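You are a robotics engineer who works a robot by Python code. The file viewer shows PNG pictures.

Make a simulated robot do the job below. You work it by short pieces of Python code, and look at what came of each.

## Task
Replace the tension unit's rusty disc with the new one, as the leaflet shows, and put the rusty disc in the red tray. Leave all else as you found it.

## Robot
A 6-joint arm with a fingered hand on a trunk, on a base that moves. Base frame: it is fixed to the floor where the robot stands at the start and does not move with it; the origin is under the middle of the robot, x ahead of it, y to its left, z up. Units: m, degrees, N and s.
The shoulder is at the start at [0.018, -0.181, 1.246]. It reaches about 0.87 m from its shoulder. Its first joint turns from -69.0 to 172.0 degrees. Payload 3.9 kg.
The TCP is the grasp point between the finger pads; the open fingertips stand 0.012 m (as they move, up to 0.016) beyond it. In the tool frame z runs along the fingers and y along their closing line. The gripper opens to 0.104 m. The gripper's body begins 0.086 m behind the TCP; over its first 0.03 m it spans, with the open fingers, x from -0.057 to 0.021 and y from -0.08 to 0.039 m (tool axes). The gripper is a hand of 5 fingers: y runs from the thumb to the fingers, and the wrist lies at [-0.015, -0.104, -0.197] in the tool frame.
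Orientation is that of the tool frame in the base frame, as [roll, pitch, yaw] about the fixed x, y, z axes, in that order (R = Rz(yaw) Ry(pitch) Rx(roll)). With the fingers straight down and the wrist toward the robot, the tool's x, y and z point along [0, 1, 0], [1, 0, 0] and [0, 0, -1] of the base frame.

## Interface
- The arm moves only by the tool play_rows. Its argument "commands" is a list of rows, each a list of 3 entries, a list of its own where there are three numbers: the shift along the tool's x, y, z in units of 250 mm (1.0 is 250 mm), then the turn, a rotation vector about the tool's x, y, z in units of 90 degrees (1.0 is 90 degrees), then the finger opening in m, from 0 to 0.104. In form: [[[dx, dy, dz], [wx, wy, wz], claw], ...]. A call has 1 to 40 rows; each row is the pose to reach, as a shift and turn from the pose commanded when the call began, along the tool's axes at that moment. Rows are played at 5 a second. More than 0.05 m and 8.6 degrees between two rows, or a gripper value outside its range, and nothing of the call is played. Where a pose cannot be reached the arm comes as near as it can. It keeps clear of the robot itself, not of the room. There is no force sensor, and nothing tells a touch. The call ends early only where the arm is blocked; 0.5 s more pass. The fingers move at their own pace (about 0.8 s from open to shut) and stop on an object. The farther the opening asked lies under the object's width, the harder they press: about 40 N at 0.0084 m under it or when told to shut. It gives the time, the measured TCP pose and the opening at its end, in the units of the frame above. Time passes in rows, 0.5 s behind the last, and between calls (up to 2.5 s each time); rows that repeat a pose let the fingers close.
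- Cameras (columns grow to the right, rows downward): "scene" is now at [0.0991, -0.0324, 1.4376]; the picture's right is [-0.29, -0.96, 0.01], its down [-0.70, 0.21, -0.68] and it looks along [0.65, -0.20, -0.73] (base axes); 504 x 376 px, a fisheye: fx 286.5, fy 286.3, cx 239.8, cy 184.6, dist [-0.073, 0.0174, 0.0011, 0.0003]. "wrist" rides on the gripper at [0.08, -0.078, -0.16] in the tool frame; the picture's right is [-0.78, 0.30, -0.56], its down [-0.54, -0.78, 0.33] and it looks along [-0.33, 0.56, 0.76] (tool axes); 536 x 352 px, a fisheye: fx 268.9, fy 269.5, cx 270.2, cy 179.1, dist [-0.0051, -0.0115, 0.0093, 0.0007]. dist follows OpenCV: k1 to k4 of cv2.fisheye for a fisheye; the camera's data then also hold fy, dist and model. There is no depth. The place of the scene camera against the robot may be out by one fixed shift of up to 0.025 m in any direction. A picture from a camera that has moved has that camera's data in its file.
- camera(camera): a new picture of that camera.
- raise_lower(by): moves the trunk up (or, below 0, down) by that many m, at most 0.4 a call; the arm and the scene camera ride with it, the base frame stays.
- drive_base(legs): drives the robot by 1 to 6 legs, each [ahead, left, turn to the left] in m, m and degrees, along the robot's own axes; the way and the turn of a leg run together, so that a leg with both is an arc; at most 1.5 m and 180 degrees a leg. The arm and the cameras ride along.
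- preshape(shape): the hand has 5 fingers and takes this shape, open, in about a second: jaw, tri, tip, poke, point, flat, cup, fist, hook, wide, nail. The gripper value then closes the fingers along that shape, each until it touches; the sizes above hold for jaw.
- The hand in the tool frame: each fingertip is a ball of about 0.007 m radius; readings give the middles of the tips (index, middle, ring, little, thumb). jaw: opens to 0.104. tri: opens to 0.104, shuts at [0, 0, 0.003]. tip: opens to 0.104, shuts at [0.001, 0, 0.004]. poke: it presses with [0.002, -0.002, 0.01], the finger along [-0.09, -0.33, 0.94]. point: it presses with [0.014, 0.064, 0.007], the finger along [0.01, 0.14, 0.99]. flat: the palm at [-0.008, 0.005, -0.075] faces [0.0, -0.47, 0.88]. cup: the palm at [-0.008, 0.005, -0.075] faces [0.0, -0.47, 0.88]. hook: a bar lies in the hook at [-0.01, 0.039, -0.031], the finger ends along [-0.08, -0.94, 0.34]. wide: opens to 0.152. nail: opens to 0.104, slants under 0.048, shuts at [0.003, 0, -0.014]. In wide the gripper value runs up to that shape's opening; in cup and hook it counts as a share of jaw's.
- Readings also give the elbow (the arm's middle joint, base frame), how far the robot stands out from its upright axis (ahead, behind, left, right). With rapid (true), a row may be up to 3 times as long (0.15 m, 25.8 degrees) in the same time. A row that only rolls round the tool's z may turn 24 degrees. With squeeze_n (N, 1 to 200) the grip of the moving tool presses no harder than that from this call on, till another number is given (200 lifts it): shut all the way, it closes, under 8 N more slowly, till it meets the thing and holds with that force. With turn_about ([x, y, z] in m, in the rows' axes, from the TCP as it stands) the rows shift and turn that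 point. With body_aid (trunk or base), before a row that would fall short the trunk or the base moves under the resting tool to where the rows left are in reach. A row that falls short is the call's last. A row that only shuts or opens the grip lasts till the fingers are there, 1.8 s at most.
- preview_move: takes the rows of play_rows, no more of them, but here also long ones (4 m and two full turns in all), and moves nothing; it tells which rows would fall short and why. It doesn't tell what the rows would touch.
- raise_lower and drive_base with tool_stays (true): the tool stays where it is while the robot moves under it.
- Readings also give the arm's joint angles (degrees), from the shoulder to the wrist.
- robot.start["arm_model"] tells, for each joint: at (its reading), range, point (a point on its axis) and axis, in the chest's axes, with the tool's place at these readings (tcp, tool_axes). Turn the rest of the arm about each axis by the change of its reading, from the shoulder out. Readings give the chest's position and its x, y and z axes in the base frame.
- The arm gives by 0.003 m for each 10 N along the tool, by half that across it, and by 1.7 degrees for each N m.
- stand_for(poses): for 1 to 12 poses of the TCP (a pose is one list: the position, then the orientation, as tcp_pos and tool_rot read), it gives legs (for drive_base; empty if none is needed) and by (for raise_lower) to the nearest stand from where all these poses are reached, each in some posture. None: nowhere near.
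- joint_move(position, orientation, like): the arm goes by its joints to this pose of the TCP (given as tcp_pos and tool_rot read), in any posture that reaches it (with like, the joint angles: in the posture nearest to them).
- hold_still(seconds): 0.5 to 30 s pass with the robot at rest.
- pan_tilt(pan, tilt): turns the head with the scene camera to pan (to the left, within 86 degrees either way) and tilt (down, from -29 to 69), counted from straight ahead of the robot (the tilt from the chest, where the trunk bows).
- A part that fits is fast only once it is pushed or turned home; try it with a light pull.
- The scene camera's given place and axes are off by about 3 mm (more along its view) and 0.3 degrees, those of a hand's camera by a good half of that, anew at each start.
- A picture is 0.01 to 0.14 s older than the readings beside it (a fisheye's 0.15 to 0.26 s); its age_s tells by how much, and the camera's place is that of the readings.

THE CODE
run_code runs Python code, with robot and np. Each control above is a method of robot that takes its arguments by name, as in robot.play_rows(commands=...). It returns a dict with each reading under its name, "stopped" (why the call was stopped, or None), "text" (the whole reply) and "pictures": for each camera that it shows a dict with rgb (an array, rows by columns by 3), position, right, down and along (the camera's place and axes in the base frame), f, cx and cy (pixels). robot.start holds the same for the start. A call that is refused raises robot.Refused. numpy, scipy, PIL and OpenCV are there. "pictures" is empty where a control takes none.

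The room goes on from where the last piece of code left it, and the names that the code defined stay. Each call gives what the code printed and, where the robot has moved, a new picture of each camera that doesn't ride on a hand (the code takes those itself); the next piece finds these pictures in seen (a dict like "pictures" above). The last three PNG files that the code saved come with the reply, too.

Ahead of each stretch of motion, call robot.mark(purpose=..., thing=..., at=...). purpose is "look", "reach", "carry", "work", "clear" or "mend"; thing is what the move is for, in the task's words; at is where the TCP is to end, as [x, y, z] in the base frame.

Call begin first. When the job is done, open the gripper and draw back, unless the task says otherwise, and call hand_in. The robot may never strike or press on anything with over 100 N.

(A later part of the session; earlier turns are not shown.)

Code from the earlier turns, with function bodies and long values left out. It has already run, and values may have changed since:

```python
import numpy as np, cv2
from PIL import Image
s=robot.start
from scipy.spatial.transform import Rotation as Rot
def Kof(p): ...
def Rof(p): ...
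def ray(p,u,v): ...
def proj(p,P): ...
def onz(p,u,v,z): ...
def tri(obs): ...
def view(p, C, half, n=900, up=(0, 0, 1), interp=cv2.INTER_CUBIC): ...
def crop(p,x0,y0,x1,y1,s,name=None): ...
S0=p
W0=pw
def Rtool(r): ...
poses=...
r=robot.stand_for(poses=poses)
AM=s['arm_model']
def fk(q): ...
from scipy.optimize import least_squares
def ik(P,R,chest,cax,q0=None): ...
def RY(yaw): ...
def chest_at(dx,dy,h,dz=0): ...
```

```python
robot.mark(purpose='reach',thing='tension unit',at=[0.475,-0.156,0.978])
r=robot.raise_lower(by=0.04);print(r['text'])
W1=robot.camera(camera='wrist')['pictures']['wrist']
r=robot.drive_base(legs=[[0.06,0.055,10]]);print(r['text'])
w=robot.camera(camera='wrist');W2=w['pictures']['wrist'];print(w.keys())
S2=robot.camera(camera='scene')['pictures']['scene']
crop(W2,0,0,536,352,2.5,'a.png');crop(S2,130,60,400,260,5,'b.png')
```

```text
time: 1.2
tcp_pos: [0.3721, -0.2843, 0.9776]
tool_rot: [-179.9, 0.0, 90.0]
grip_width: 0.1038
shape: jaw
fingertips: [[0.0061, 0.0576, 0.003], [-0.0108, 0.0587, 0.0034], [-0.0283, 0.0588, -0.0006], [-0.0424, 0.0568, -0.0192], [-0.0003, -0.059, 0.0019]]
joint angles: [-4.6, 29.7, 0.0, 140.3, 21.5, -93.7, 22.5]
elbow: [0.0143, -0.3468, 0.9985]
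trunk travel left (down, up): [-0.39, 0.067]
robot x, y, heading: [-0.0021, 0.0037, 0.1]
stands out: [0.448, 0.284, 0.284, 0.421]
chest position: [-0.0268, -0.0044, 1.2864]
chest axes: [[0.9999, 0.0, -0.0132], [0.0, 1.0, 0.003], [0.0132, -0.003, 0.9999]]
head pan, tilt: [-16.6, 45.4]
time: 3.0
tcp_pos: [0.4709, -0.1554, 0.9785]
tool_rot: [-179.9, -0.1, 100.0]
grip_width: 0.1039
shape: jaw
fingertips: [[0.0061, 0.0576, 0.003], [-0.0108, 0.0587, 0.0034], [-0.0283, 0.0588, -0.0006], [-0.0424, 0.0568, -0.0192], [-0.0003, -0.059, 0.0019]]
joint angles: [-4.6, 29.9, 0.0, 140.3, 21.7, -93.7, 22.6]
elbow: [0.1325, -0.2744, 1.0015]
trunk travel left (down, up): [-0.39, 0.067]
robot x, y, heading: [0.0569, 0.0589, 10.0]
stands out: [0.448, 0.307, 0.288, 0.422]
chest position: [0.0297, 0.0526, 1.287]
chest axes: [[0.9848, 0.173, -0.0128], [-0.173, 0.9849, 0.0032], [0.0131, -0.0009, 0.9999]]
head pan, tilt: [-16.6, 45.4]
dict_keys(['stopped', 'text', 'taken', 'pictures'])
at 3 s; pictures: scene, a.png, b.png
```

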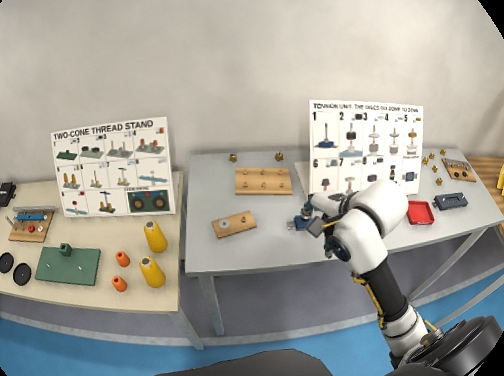

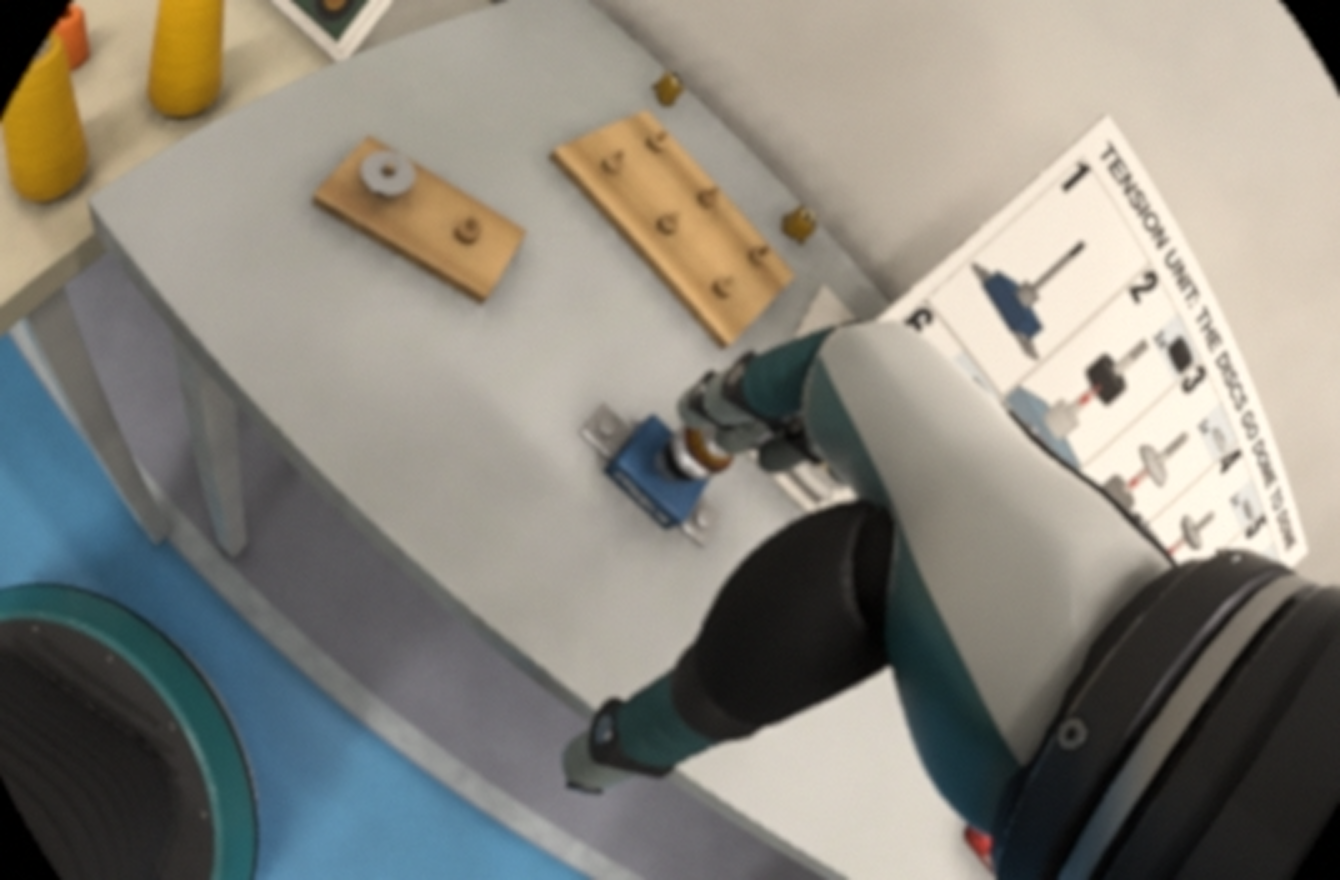

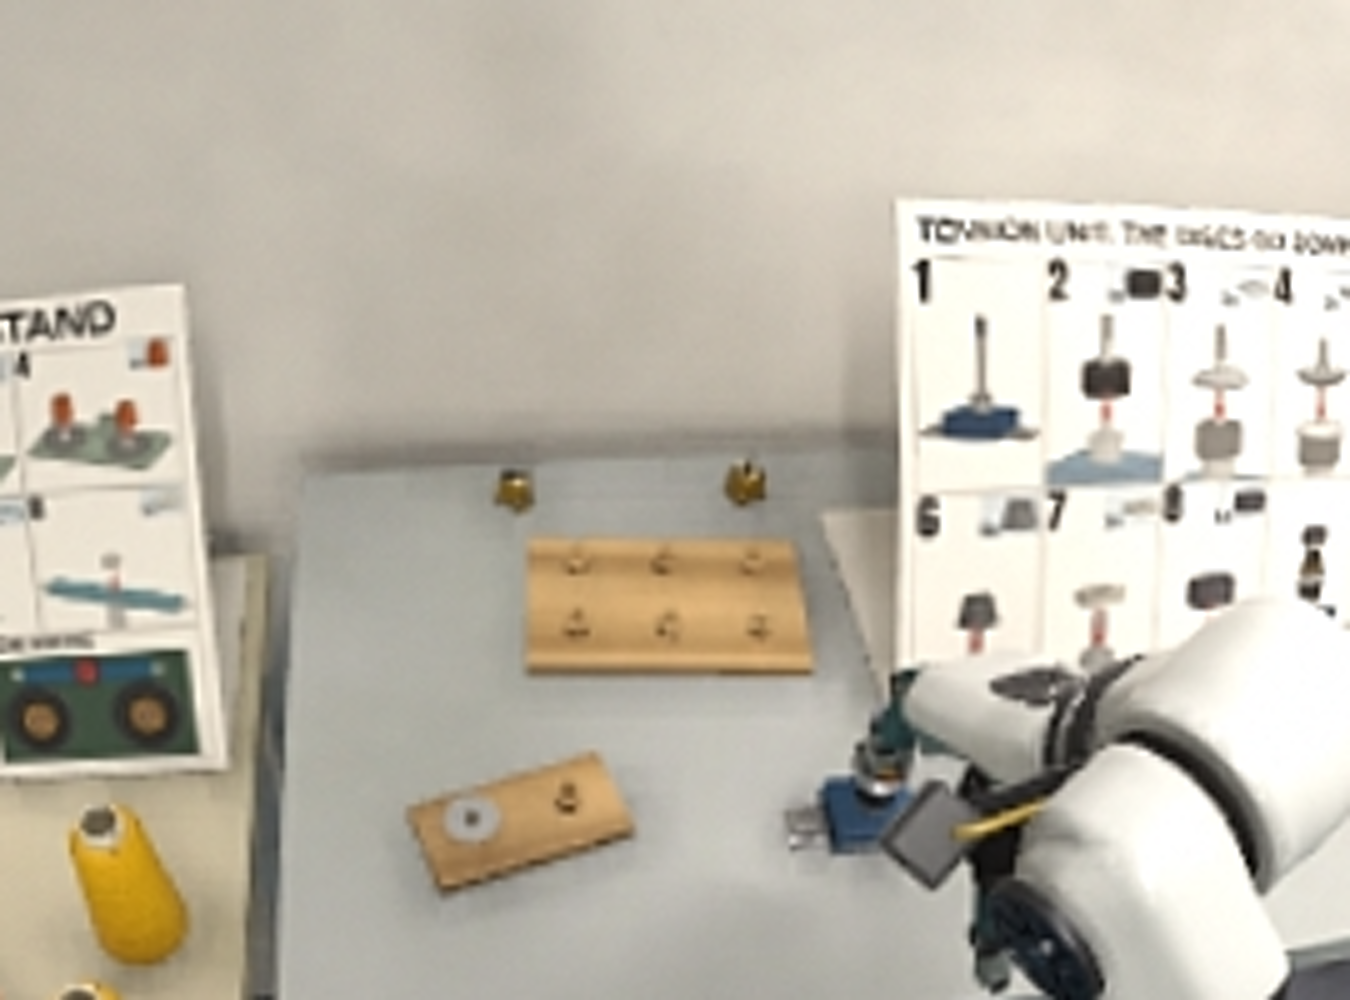

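```python
def gridcrop(p,x0,y0,x1,y1,s,name=None,step=10,marks=None):
    im=crop(p,x0,y0,x1,y1,s).copy()
    for x in range((x0//step+1)*step,x1,step):
        X=int((x-x0+.5)*s);cv2.line(im,(X,0),(X,8),(255,0,0),1);cv2.putText(im,str(x),(X-14,22),0,.45,(255,0,0),1)
    for y in range((y0//step+1)*step,y1,step):
        Y=int((y-y0+.5)*s);cv2.line(im,(0,Y),(8,Y),(255,0,0),1);cv2.putText(im,str(y),(10,Y+5),0,.45,(255,0,0),1)
    if marks is not None:
        for u,v in np.reshape(marks,(-1,2)): cv2.circle(im,(int(round((u-x0+.5)*s)),int(round((v-y0+.5)*s))),1,(0,255,0),-1)
    if name: Image.fromarray(im).save(name)
    return im
gridcrop(W2,115,40,325,150,7,'a.png')
gridcrop(W2,220,140,320,230,10,'b.png')
gridcrop(W1,170,20,290,130,9,'c.png')
```

```text
at 3 s; pictures: a.png, b.png, c.png
```

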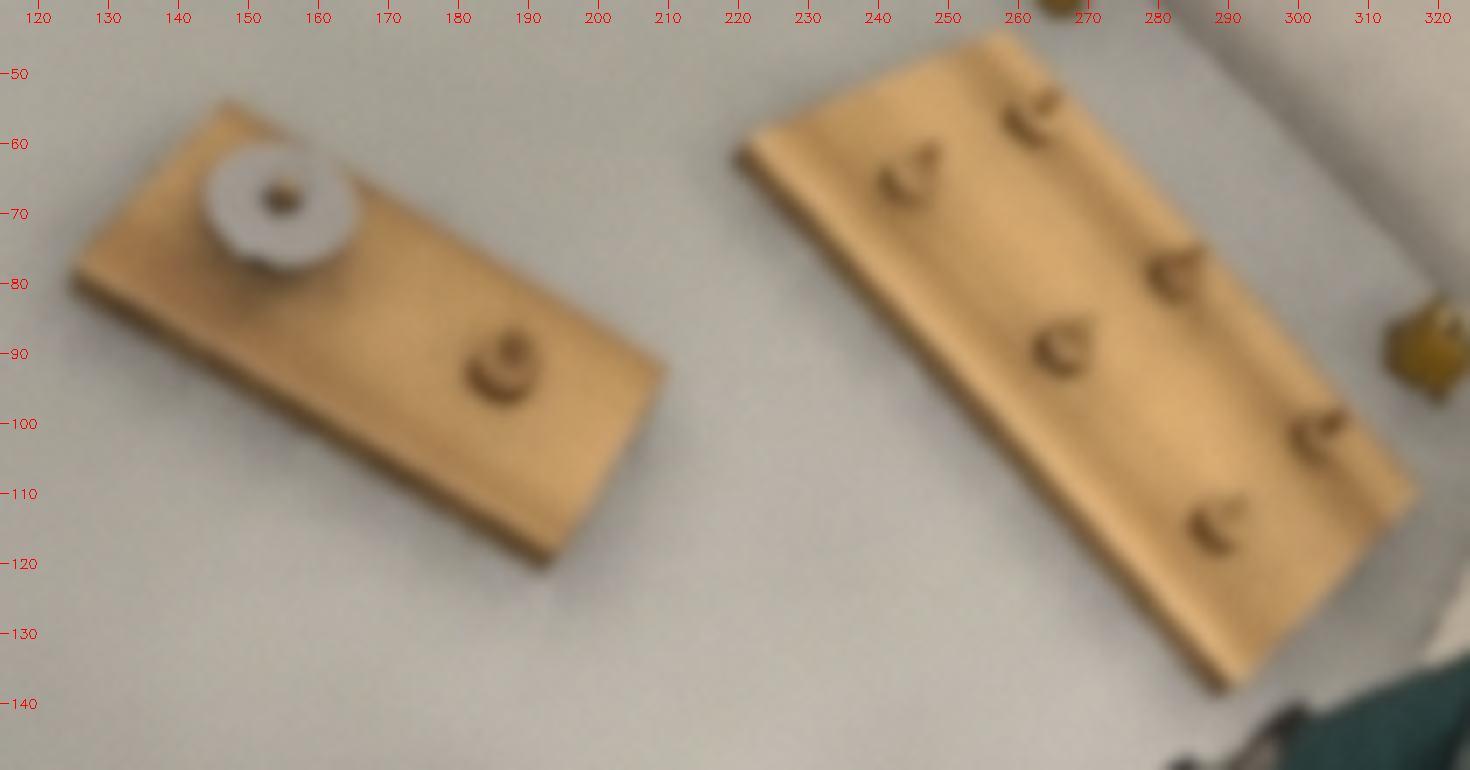

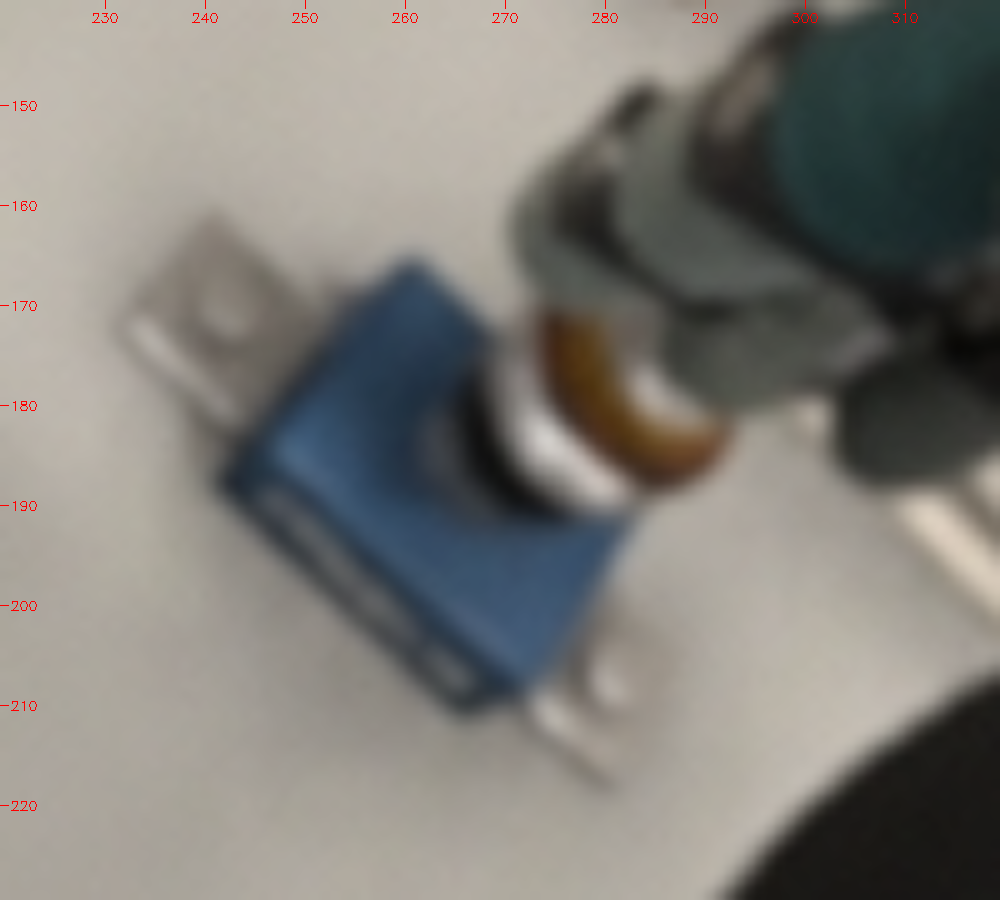

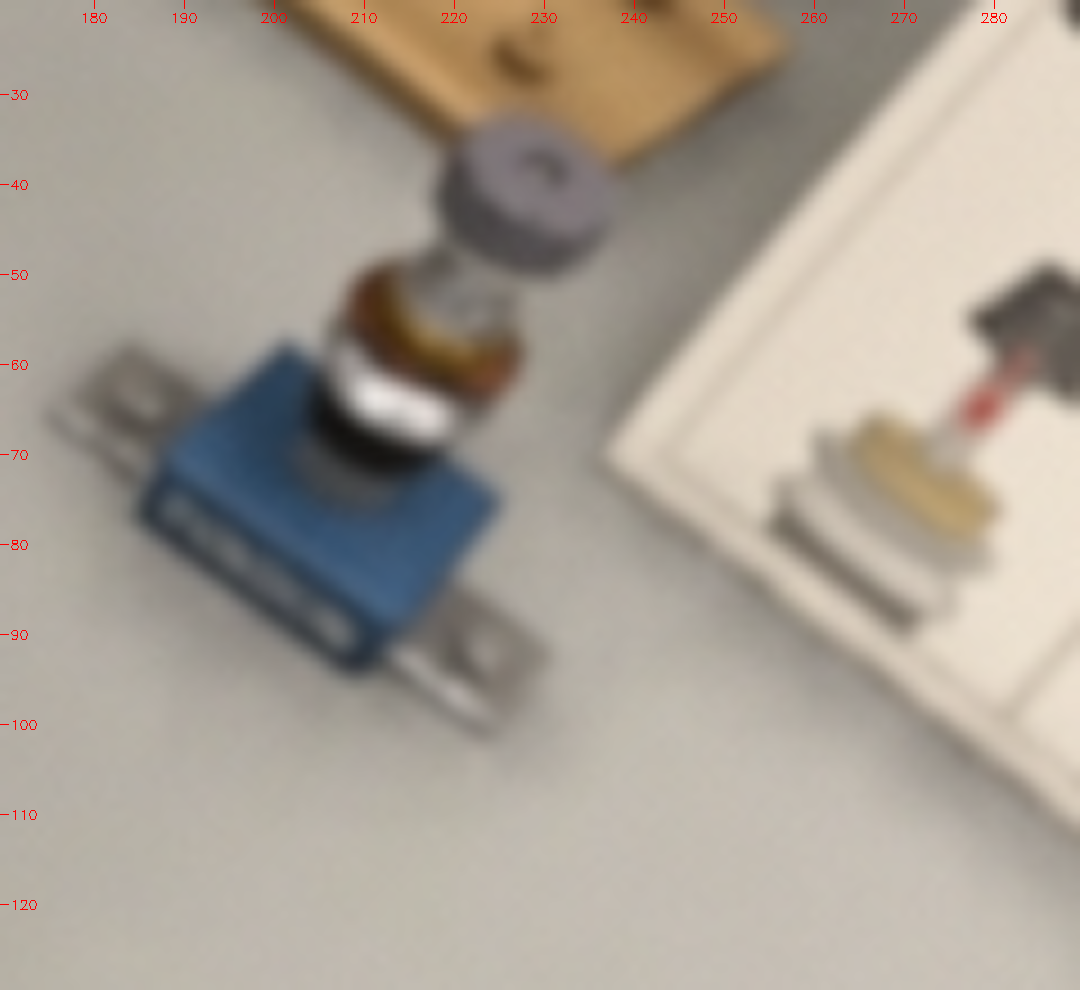

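```python
F=dict(ls=[(W0,194.2,45.1),(W1,185.3,63.9),(W2,242,170)],rs=[(W0,234.8,75.6),(W1,222.6,91.7),(W2,280,207)],bl=[(W0,211.7,38.9),(W1,201.4,57.5),(W2,260.7,165.2)],
 fbr=[(W0,220.6,78.2),(W1,208.9,94.8),(W2,265.8,211.3)],fbl=[(W0,193.9,58.4),(W1,184.5,76.7),(W2,241,188)],knob=[(W0,244.8,16.7),(W1,229.3,38.9)],
 boardcorner=[(W0,267.7,11.7),(W1,257.3,25),(W2,317.3,109.5)])
X={}
for k,o in F.items():
    X[k],e=tri(o);print(k,X[k].round(4),e)
mid=(X['ls']+X['rs'])/2;print(mid)
def onaxis(p,u,v,xy):
    d=ray(p,u,v);t=((np.array(xy)-p['position'][:2])@d[:2])/(d[:2]@d[:2]);return p['position']+t*d
print(onaxis(W0,244.8,16.7,mid[:2]),onaxis(W1,229.3,38.9,mid[:2]))
```

```text
ls [ 0.5857 -0.137   0.8543] [array([0.2, 0.4]), array([ 0.2, -0.6]), array([-0.5,  0.2])]
rs [ 0.5809 -0.2085  0.8562] [array([ 0., -0.]), array([ 0.6, -0.3]), array([-0.7,  0.2])]
bl [ 0.602  -0.1509  0.868 ] [array([0.2, 0.3]), array([ 0.3, -0.5]), array([-0.5,  0.2])]
fbr [ 0.5627 -0.1952  0.8533] [array([-0.2,  0. ]), array([ 0.6, -0.3]), array([-0.6,  0.2])]
fbl [ 0.5646 -0.1501  0.853 ] [array([0. , 0.2]), array([ 0.4, -0.4]), array([-0.5,  0.2])]
knob [ 0.5715 -0.1742  0.9445] [array([-0.1, -0. ]), array([0.1, 0. ])]
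boardcorner [ 0.8013 -0.1794  0.8579] [array([ 0.2, -0. ]), array([ 0.8, -0.6]), array([-1.2,  0.5])]
[ 0.58327948 -0.17278061  0.85528313]
[ 0.58330503 -0.17300324  0.93790153] [ 0.58328098 -0.17279364  0.9362704 ]
at 3 s; pictures: none, as the robot has not moved
```

```python
from scipy.spatial.transform import Slerp
ST={'r':r}
def cur():
    r=ST['r'];return np.array(r['tcp_pos']),Rtool(r)
def brief(r):
    print('t',r['time'],'tcp',r['tcp_pos'],'rot',r['tool_rot'],'w',r['grip_width'],'stopped',r['stopped'],'\n tips',r['fingertips'],'\n q',r['joint angles'],'chest',r['chest position'])
def mkrows(wps,g0,P0=None,R0=None):
    # wps: list of (pos, R or None, grip or None, step)
    if P0 is None: P0,R0=cur()
    rows=[];Pa,Ra,ga=P0,R0,g0
    for P,R,g,step in wps:
        P=np.array(P,float);R=Ra if R is None else R;g=ga if g is None else g
        ang=np.degrees(np.linalg.norm(Rot.from_matrix(Ra.T@R).as_rotvec()))
        n=max(1,int(np.ceil(np.linalg.norm(P-Pa)/step-1e-6)),int(np.ceil(ang/7.5)))
        sl=Slerp([0,1],Rot.from_matrix([Ra,R]))
        for i in range(1,n+1):
            t=i/n;Pi=Pa+(P-Pa)*t;Ri=sl(t).as_matrix()
            rows.append([(R0.T@(Pi-P0)/.25).tolist(),(Rot.from_matrix(R0.T@Ri).as_rotvec()/(np.pi/2)).tolist(),float(ga+(g-ga)*t)])
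        Pa,Ra,ga=P,R,g
    return rows,Pa,Ra,ga
def go(wps,usecmd=False,quiet=False,**kw):
    P0,R0=(ST['P'],ST['R']) if usecmd else cur()
    rows,P,R,g=mkrows(wps,ST['g'],P0,R0)
    r=robot.play_rows(commands=rows,**kw);ST.update(r=r,P=P,R=R,g=g)
    if not quiet: brief(r)
    print(' err mm',((np.array(r['tcp_pos'])-P)*1000).round(1),'rows',len(rows))
    if r['stopped']: print(r['text'])
    return r
PICS={}
def snap(name):
    p=robot.camera(camera='wrist')['pictures']['wrist'];p=dict(p);p['r']=ST['r'];PICS[name]=p;return p
PICS.update(W0=W0,W1=W1,W2=W2)
POST=np.array([0.5833,-0.1728])
robot.mark(purpose='reach',thing='knob of the tension unit',at=[0.583,-0.173,0.93])
r=robot.preshape(shape='tri');ST['r']=r;ST['g']=0.104;brief(r)
go([([0.545,-0.167,0.978],RY(103),0.07,0.035),([*POST,0.966],RY(105),0.05,0.025)])
p=snap('A');crop(p,0,0,536,352,2.5,'a.png');gridcrop(p,190,170,330,310,8,'b.png')
```

```text
t 3.9 tcp [0.4708, -0.155, 0.9786] rot [-179.9, -0.1, 100.0] w 0.1017 stopped None 
 tips [[0.0098, 0.0587, 0.0035], [-0.0098, 0.0594, 0.0033], [-0.0247, -0.0086, -0.05], [-0.0375, -0.0091, -0.0555], [-0.0003, -0.059, 0.0019]] 
 q [-4.5, 29.7, 0.0, 140.4, 21.5, -93.8, 22.5] chest [0.03, 0.0529, 1.287]
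t 6.2 tcp [0.5865, -0.1701, 0.9674] rot [-180.0, -0.3, 104.9] w 0.0494 stopped None 
 tips [[0.0085, 0.0324, 0.0038], [-0.0093, 0.0324, 0.004], [-0.0254, -0.0069, -0.0547], [-0.0365, -0.0082, -0.0614], [0.0003, -0.0333, 0.0036]] 
 q [14.0, 26.1, 0.0, 115.8, 26.8, -89.3, 7.1] chest [0.031, 0.0528, 1.2877]
 err mm [3.2 2.7 1.4] rows 5
at 6 s; pictures: scene, a.png, b.png
```

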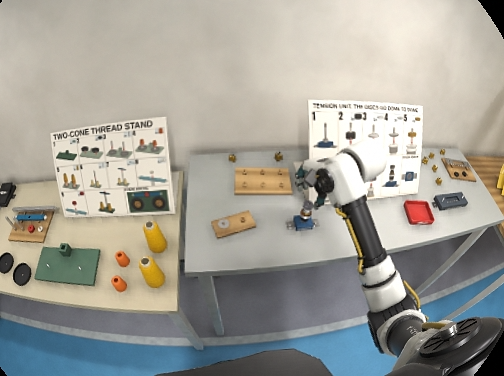

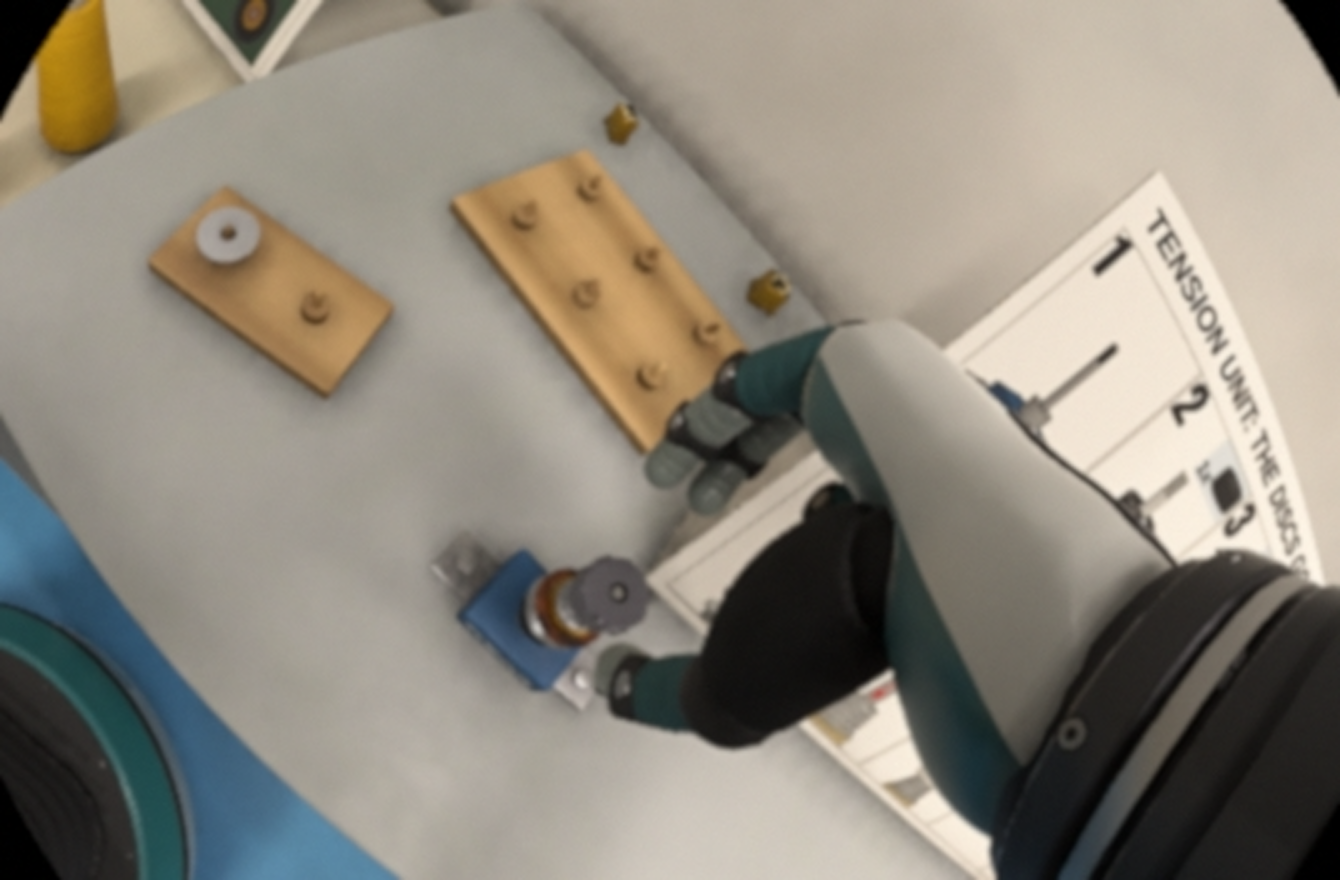

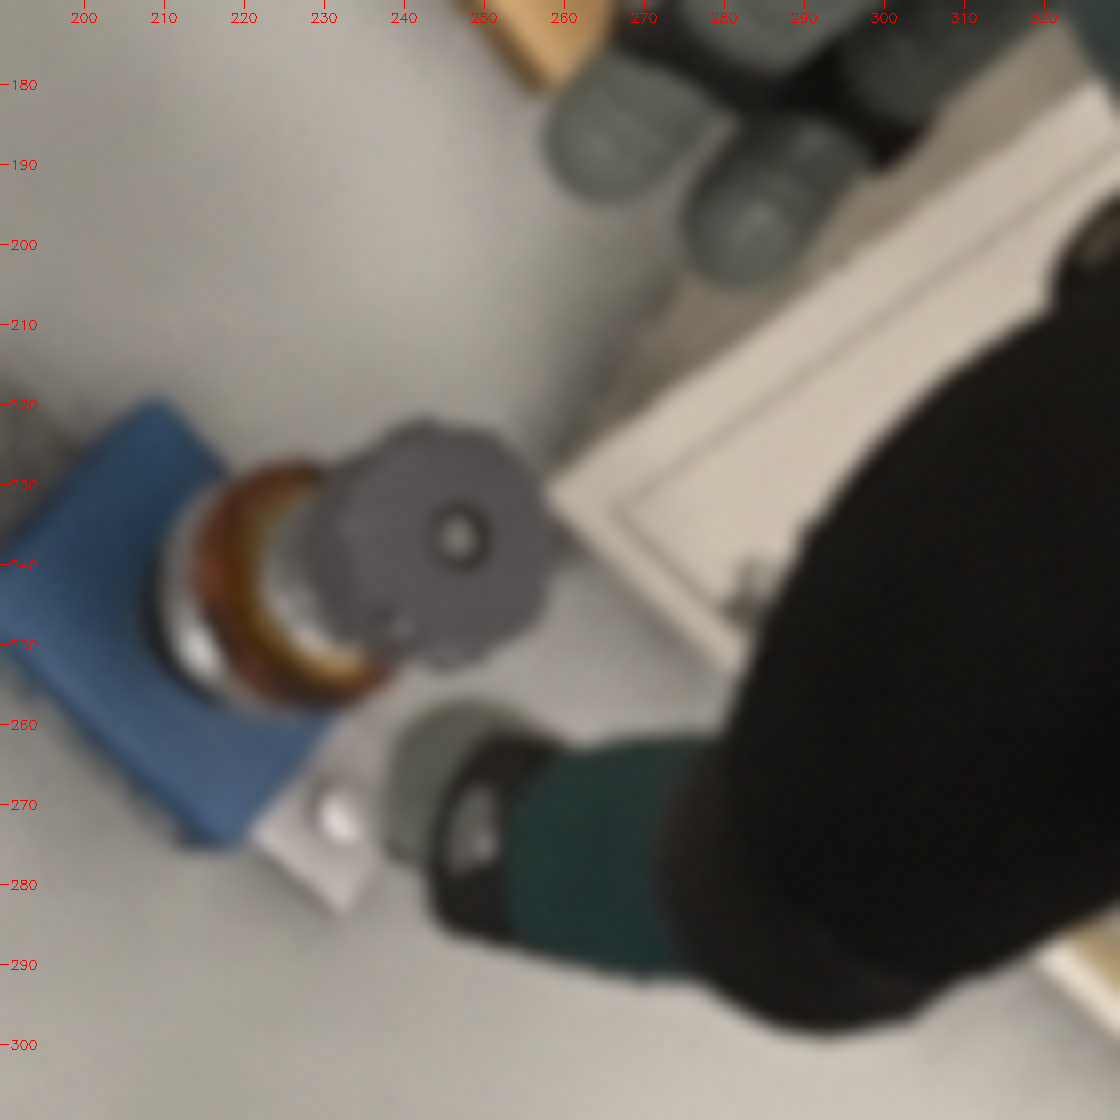

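```python
R00=Rtool(s);CT=R00.T@(W0['position']-s['tcp_pos']);CR=R00.T@Rof(W0);print(CT,CR.T)
def toolof(p):
    R=Rof(p)@CR.T;return p['position']-R@CT,R
def pt(p):
    P,R=toolof(p);print('tool from pic',P.round(4),Rot.from_matrix(R).as_euler('xyz',degrees=True).round(2),'age',p['age_s'])
for k in PICS: pt(PICS[k])
p=snap('A2');pt(p)
print(np.abs(p['rgb'].astype(float)-PICS['A']['rgb']).mean())
gridcrop(p,170,190,290,300,9,'b.png');gridcrop(p,50,50,310,190,6,'a.png')
```

```text
[ 0.0787 -0.0779 -0.1605] [[-0.77666606  0.2964777  -0.55577945]
 [-0.53462787 -0.77683905  0.33270728]
 [-0.33311089  0.55553764  0.76184977]]
tool from pic [ 0.3728 -0.2848  0.9381] [180.   0.  90.] age 0.192
tool from pic [ 0.3726 -0.2844  0.9764] [-1.7993e+02 -3.0000e-02  9.0050e+01] age 0.174
tool from pic [ 0.4713 -0.1542  0.9792] [ 1.7998e+02 -8.0000e-02  9.9980e+01] age 0.185
tool from pic [ 0.5858 -0.1689  0.9668] [-179.96   -0.2   105.02] age 0.191
tool from pic [ 0.5858 -0.1689  0.9668] [-179.96   -0.2   105.02] age 0.191
0.8610427973767526
at 6 s; pictures: b.png, a.png
```

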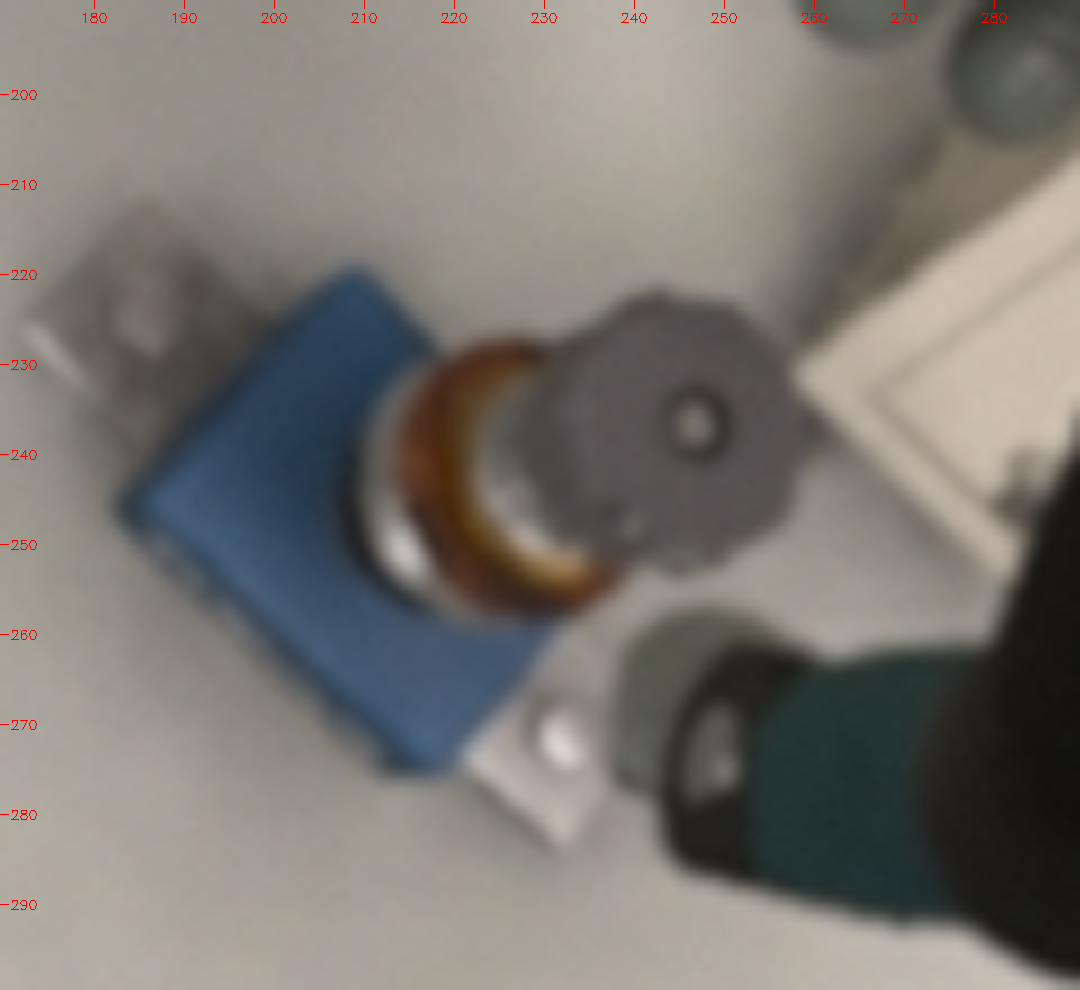

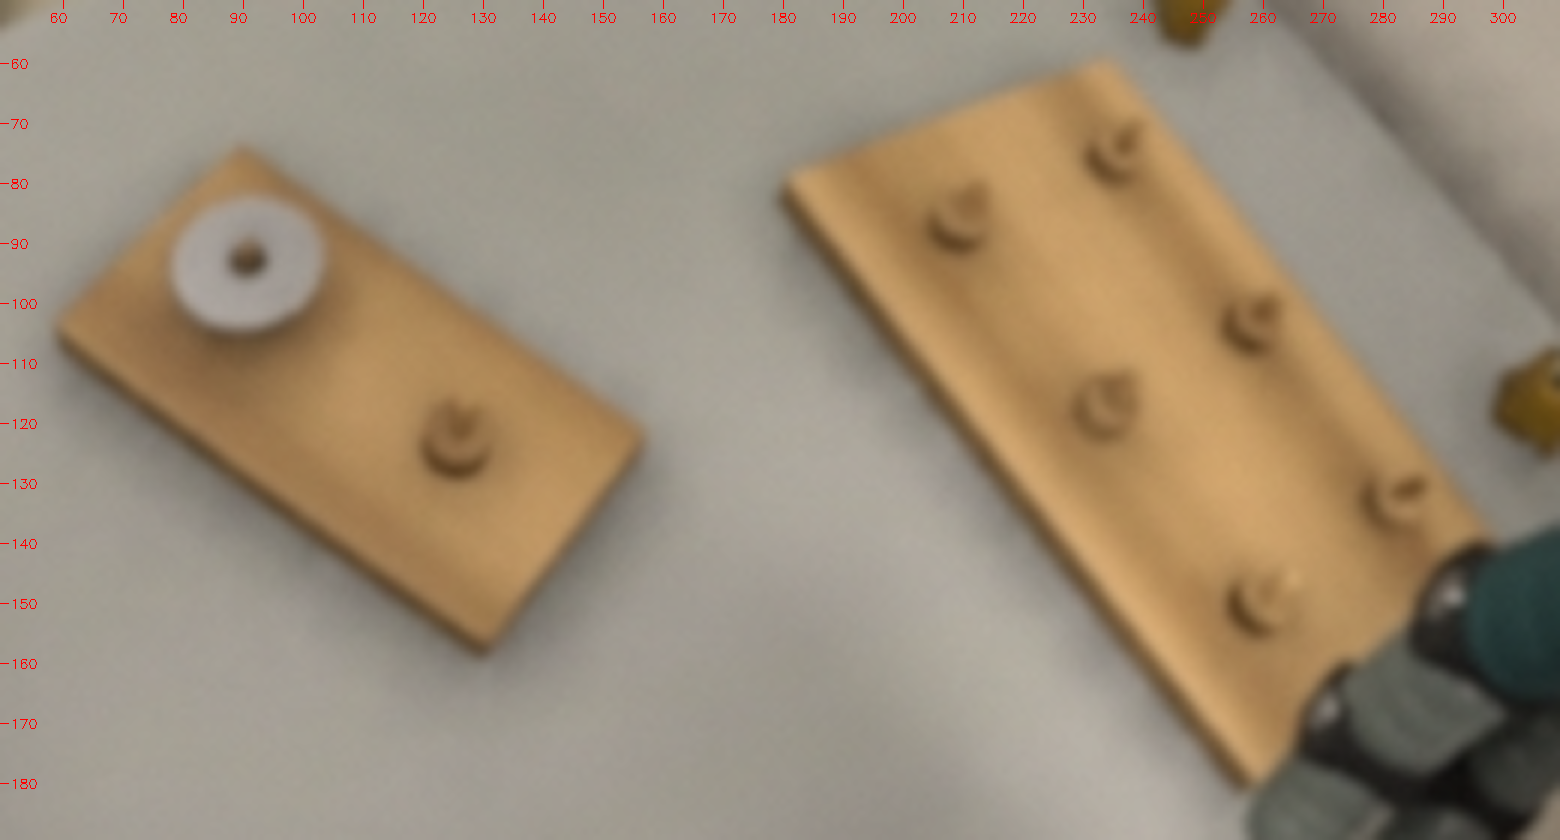

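```python
OBS={}
def add(pic,**kw):
    for k,v in kw.items(): OBS.setdefault(k,{})[pic]=v
add('W0',ls=(194.2,45.1),rs=(234.8,75.6),bl=(211.7,38.9),fbr=(220.6,78.2),fbl=(193.9,58.4),knob=(244.8,16.7),bBR=(267.7,11.7),leaf=(247.8,54.2))
add('W1',ls=(185.3,63.9),rs=(222.6,91.7),bl=(201.4,57.5),fbr=(208.9,94.8),fbl=(184.5,76.7),knob=(229.3,38.9),bBR=(257.3,25),leaf=(236.2,70.1))
add('W2',ls=(242,170),rs=(280,207),bl=(260.7,165.2),fbr=(265.8,211.3),fbl=(241,188),bBR=(317.3,109.5),sBL=(147.1,53.4),sFL=(124.8,77.8),sBR=(209.9,91.9),sFR=(192.8,118.8),bBL=(257.8,43.4),bFL=(220.9,58.5),nd=(154.9,68.8))
add('A',ls=(185.9,225.1),rs=(231.7,271.5),bl=(208.9,218.6),fbr=(211.7,275.3),fbl=(182.3,246.2),knob=(247.1,236.7),leaf=(258.1,231.5),sBL=(90,73.3),sFL=(58.2,103.7),sBR=(157.8,122),sFR=(130.7,157.8),bBL=(234.2,59),bFL=(180.3,78.7),nd=(90.7,93.5))
TIPOBS=[([0.0085,0.0324,0.0038],(266,186.6)),([-0.0093,0.0324,0.004],(282.6,197.3))]
def campic(p,m,d=np.zeros(6)):
    P,R=toolof(p);P=P+d[:3];R=Rot.from_rotvec(d[3:]).as_matrix()@R
    Rc=R@Rot.from_rotvec(m[3:]).as_matrix()@CR
    q=dict(p);q.update(position=P+R@(CT+m[:3]),right=Rc[:,0],down=Rc[:,1],along=Rc[:,2]);q['tool']=(P,R);return q
def toolcam(m,p=None):
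    Rc=Rot.from_rotvec(m[3:]).as_matrix()@CR
    q=dict(W0 if p is None else p);q.update(position=CT+m[:3],right=Rc[:,0],down=Rc[:,1],along=Rc[:,2]);return q
def BA(verbose=True,sp=0.0005,sr=0.05):
    names=[k for k in OBS if len(OBS[k])>1];pics=sorted({q for k in names for q in OBS[k]})
    X0=[tri([(PICS[q],*uv) for q,uv in OBS[k].items()])[0] for k in names]
    n=len(pics)
    def f(x,det=False):
        m=x[:6];D=x[6:6+6*n].reshape(n,6);XX=x[6+6*n:].reshape(-1,3)
        cs={q:campic(PICS[q],m,D[i]) for i,q in enumerate(pics)}
        res=[m[:3]/0.002,m[3:]/np.radians(.2)]
        for i,q in enumerate(pics):
            k=2 if q in('W0','W1') else 1
            res+= [D[i,:3]/(sp*k),D[i,3:]/np.radians(sr*k)]
        out={}
        for j,k in enumerate(names):
            for q,uv in OBS[k].items():
                e=proj(cs[q],XX[j])-uv;res.append(e/0.4);out[k,q]=e
        tc=toolcam(m)
        for t,uv in TIPOBS:
            e=proj(tc,t)-uv;res.append(e/0.7);out['tip',str(t)]=e
        return (out,cs,XX) if det else np.concatenate(res)
    o=least_squares(f,np.r_[np.zeros(6+6*n),np.ravel(X0)],x_scale=1e-3,loss='soft_l1',f_scale=2)
    out,cs,XX=f(o.x,True);m=o.x[:6]
    sd=np.sqrt(np.diag(np.linalg.inv(o.jac.T@o.jac)))
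    if verbose:
        print('mount mm',(m[:3]*1e3).round(2),'deg',np.degrees(m[3:]).round(2),'sd',(sd[:3]*1e3).round(2),'cost',round(o.cost,1))
        for i,q in enumerate(pics): print(' ',q,(o.x[6+6*i:9+6*i]*1e3).round(1),np.degrees(o.x[9+6*i:12+6*i]).round(2))
        for j,k in enumerate(names): print(k,XX[j].round(4),(sd[6+6*n+3*j:][:3]*1e3).round(1),'maxres',round(max(np.abs(out[k,q]).max() for q in OBS[k]),1))
        print([e.round(1) for k,e in out.items() if k[0]=='tip'])
    return m,cs,dict(zip(names,XX))
M,CS,X=BA()
print((X['ls']+X['rs'])/2)
```

```text
mount mm [-0.49 -1.74 -0.1 ] deg [-0.07  0.18 -0.12] sd [1.06 1.24 1.6 ] cost 20.8
  A [-0.3 -0.7 -0.1] [-0.02  0.    0.01]
  W0 [-0.1 -0.2  0.1] [ 0.01 -0.02 -0.03]
  W1 [ 0.  -0.4  1.4] [ 0.03 -0.07 -0.03]
  W2 [ 0.3  1.  -0.2] [0.02 0.01 0.02]
ls [ 0.5843 -0.1361  0.8554] [1.8 1.  2.5] maxres 0.4
rs [ 0.5812 -0.2077  0.8555] [1.8 1.1 2.4] maxres 0.2
bl [ 0.6036 -0.1494  0.8665] [1.9 1.  2.5] maxres 0.6
fbr [ 0.5638 -0.1941  0.8514] [1.7 1.1 2.5] maxres 0.8
fbl [ 0.5653 -0.1489  0.8518] [1.7 1.  2.5] maxres 0.3
knob [ 0.5844 -0.1726  0.9372] [1.7 0.9 2.2] maxres 0.4
bBR [ 0.8032 -0.178   0.8573] [4.7 1.4 3.6] maxres 0.5
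leaf [ 0.6403 -0.2041  0.8562] [2.1 1.2 2.6] maxres 0.5
sBL [0.6154 0.0753 0.862 ] [2.4 2.  3.4] maxres 0.0
sFL [0.5614 0.0611 0.8615] [1.9 1.7 3.2] maxres 0.3
sBR [ 0.6432 -0.0297  0.8599] [2.6 1.3 3.5] maxres 0.1
sFR [ 0.5906 -0.0428  0.8563] [2.1 1.1 3.3] maxres 0.5
bBL [ 0.8159 -0.0102  0.8636] [6.4 2.  5.1] maxres 0.1
bFL [0.7088 0.0021 0.864 ] [3.6 1.7 3.9] maxres 0.1
nd [0.5949 0.0409 0.8742] [2.1 1.6 3.1] maxres 0.2
[array([-0.2, -0.4]), array([0.3, 0.6])]
[ 0.58271709 -0.17187687  0.85543644]
at 6 s; pictures: none, as the robot has not moved
```

```python
def cur():
    P,R=np.array(ST['r']['tcp_pos']),Rtool(ST['r'])
    if ST.get('pic') is not None and ST['pic']['r'] is ST['r']:
        P2,R2=toolof(ST['pic']);P=(P+P2)/2;R=Rot.from_matrix([R,R2]).mean().as_matrix()
    return P,R
def snap(name):
    p=dict(robot.camera(camera='wrist')['pictures']['wrist']);p['r']=ST['r'];PICS[name]=p;ST['pic']=p;pt(p);return p
ST['pic']=PICS['A2']
POST=np.array([0.5838,-0.1723]);RT=RY(105)
go([([*(POST-RT[:2,1]*0.0006),0.955],RT,0.044,0.02),([*(POST-RT[:2,1]*0.0006),0.9355],RT,0.038,0.012)])
p=snap('B');c=campic(p,M)
def circ(C,r,n=48,R=np.eye(3)):
    a=np.linspace(0,2*np.pi,n,endpoint=False);return np.asarray(C)+(np.c_[np.cos(a),np.sin(a),0*a]*r)@R.T
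gridcrop(p,200,170,320,290,9,'a.png',marks=proj(c,np.r_[circ([*POST,0.937],0.0125),circ([*POST,0.937],0.003,12)]))
```

```text
t 7.3 tcp [0.5813, -0.1735, 0.9348] rot [179.9, 0.2, 104.9] w 0.0371 stopped None 
 tips [[0.0094, 0.0258, 0.004], [-0.009, 0.0259, 0.0031], [-0.0251, -0.0066, -0.0566], [-0.0376, -0.0081, -0.062], [0.0005, -0.0262, 0.003]] 
 q [10.5, 25.1, 0.0, 113.8, 24.9, -84.0, 5.5] chest [0.031, 0.0528, 1.2877]
 err mm [-1.9 -1.  -0.7] rows 3
tool from pic [ 0.5828 -0.173   0.9347] [179.76   0.18 105.01] age 0.183
at 7 s; pictures: scene, a.png
```

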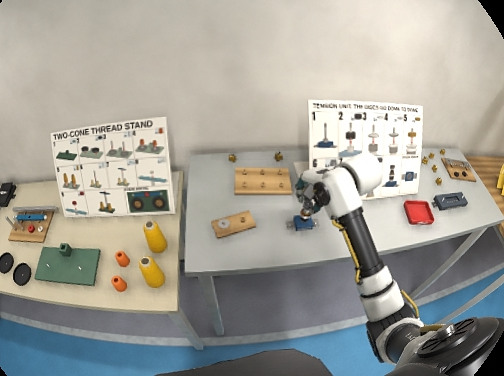

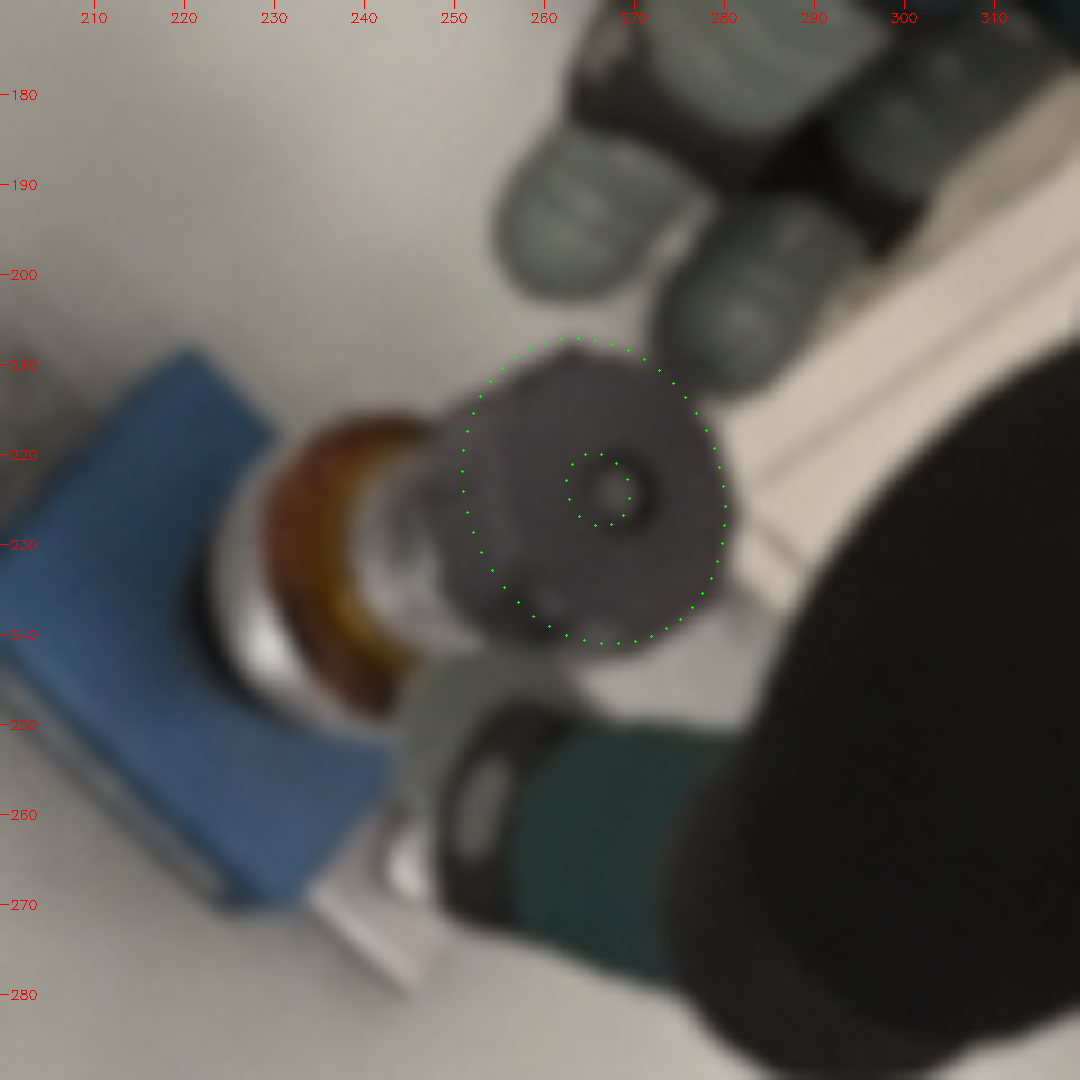

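```python
gridcrop(PICS['B'],40,20,320,200,5.5,'a.png')
gridcrop(PICS['B'],170,180,290,290,9,'b.png')
```

```text
at 7 s; pictures: a.png, b.png
```

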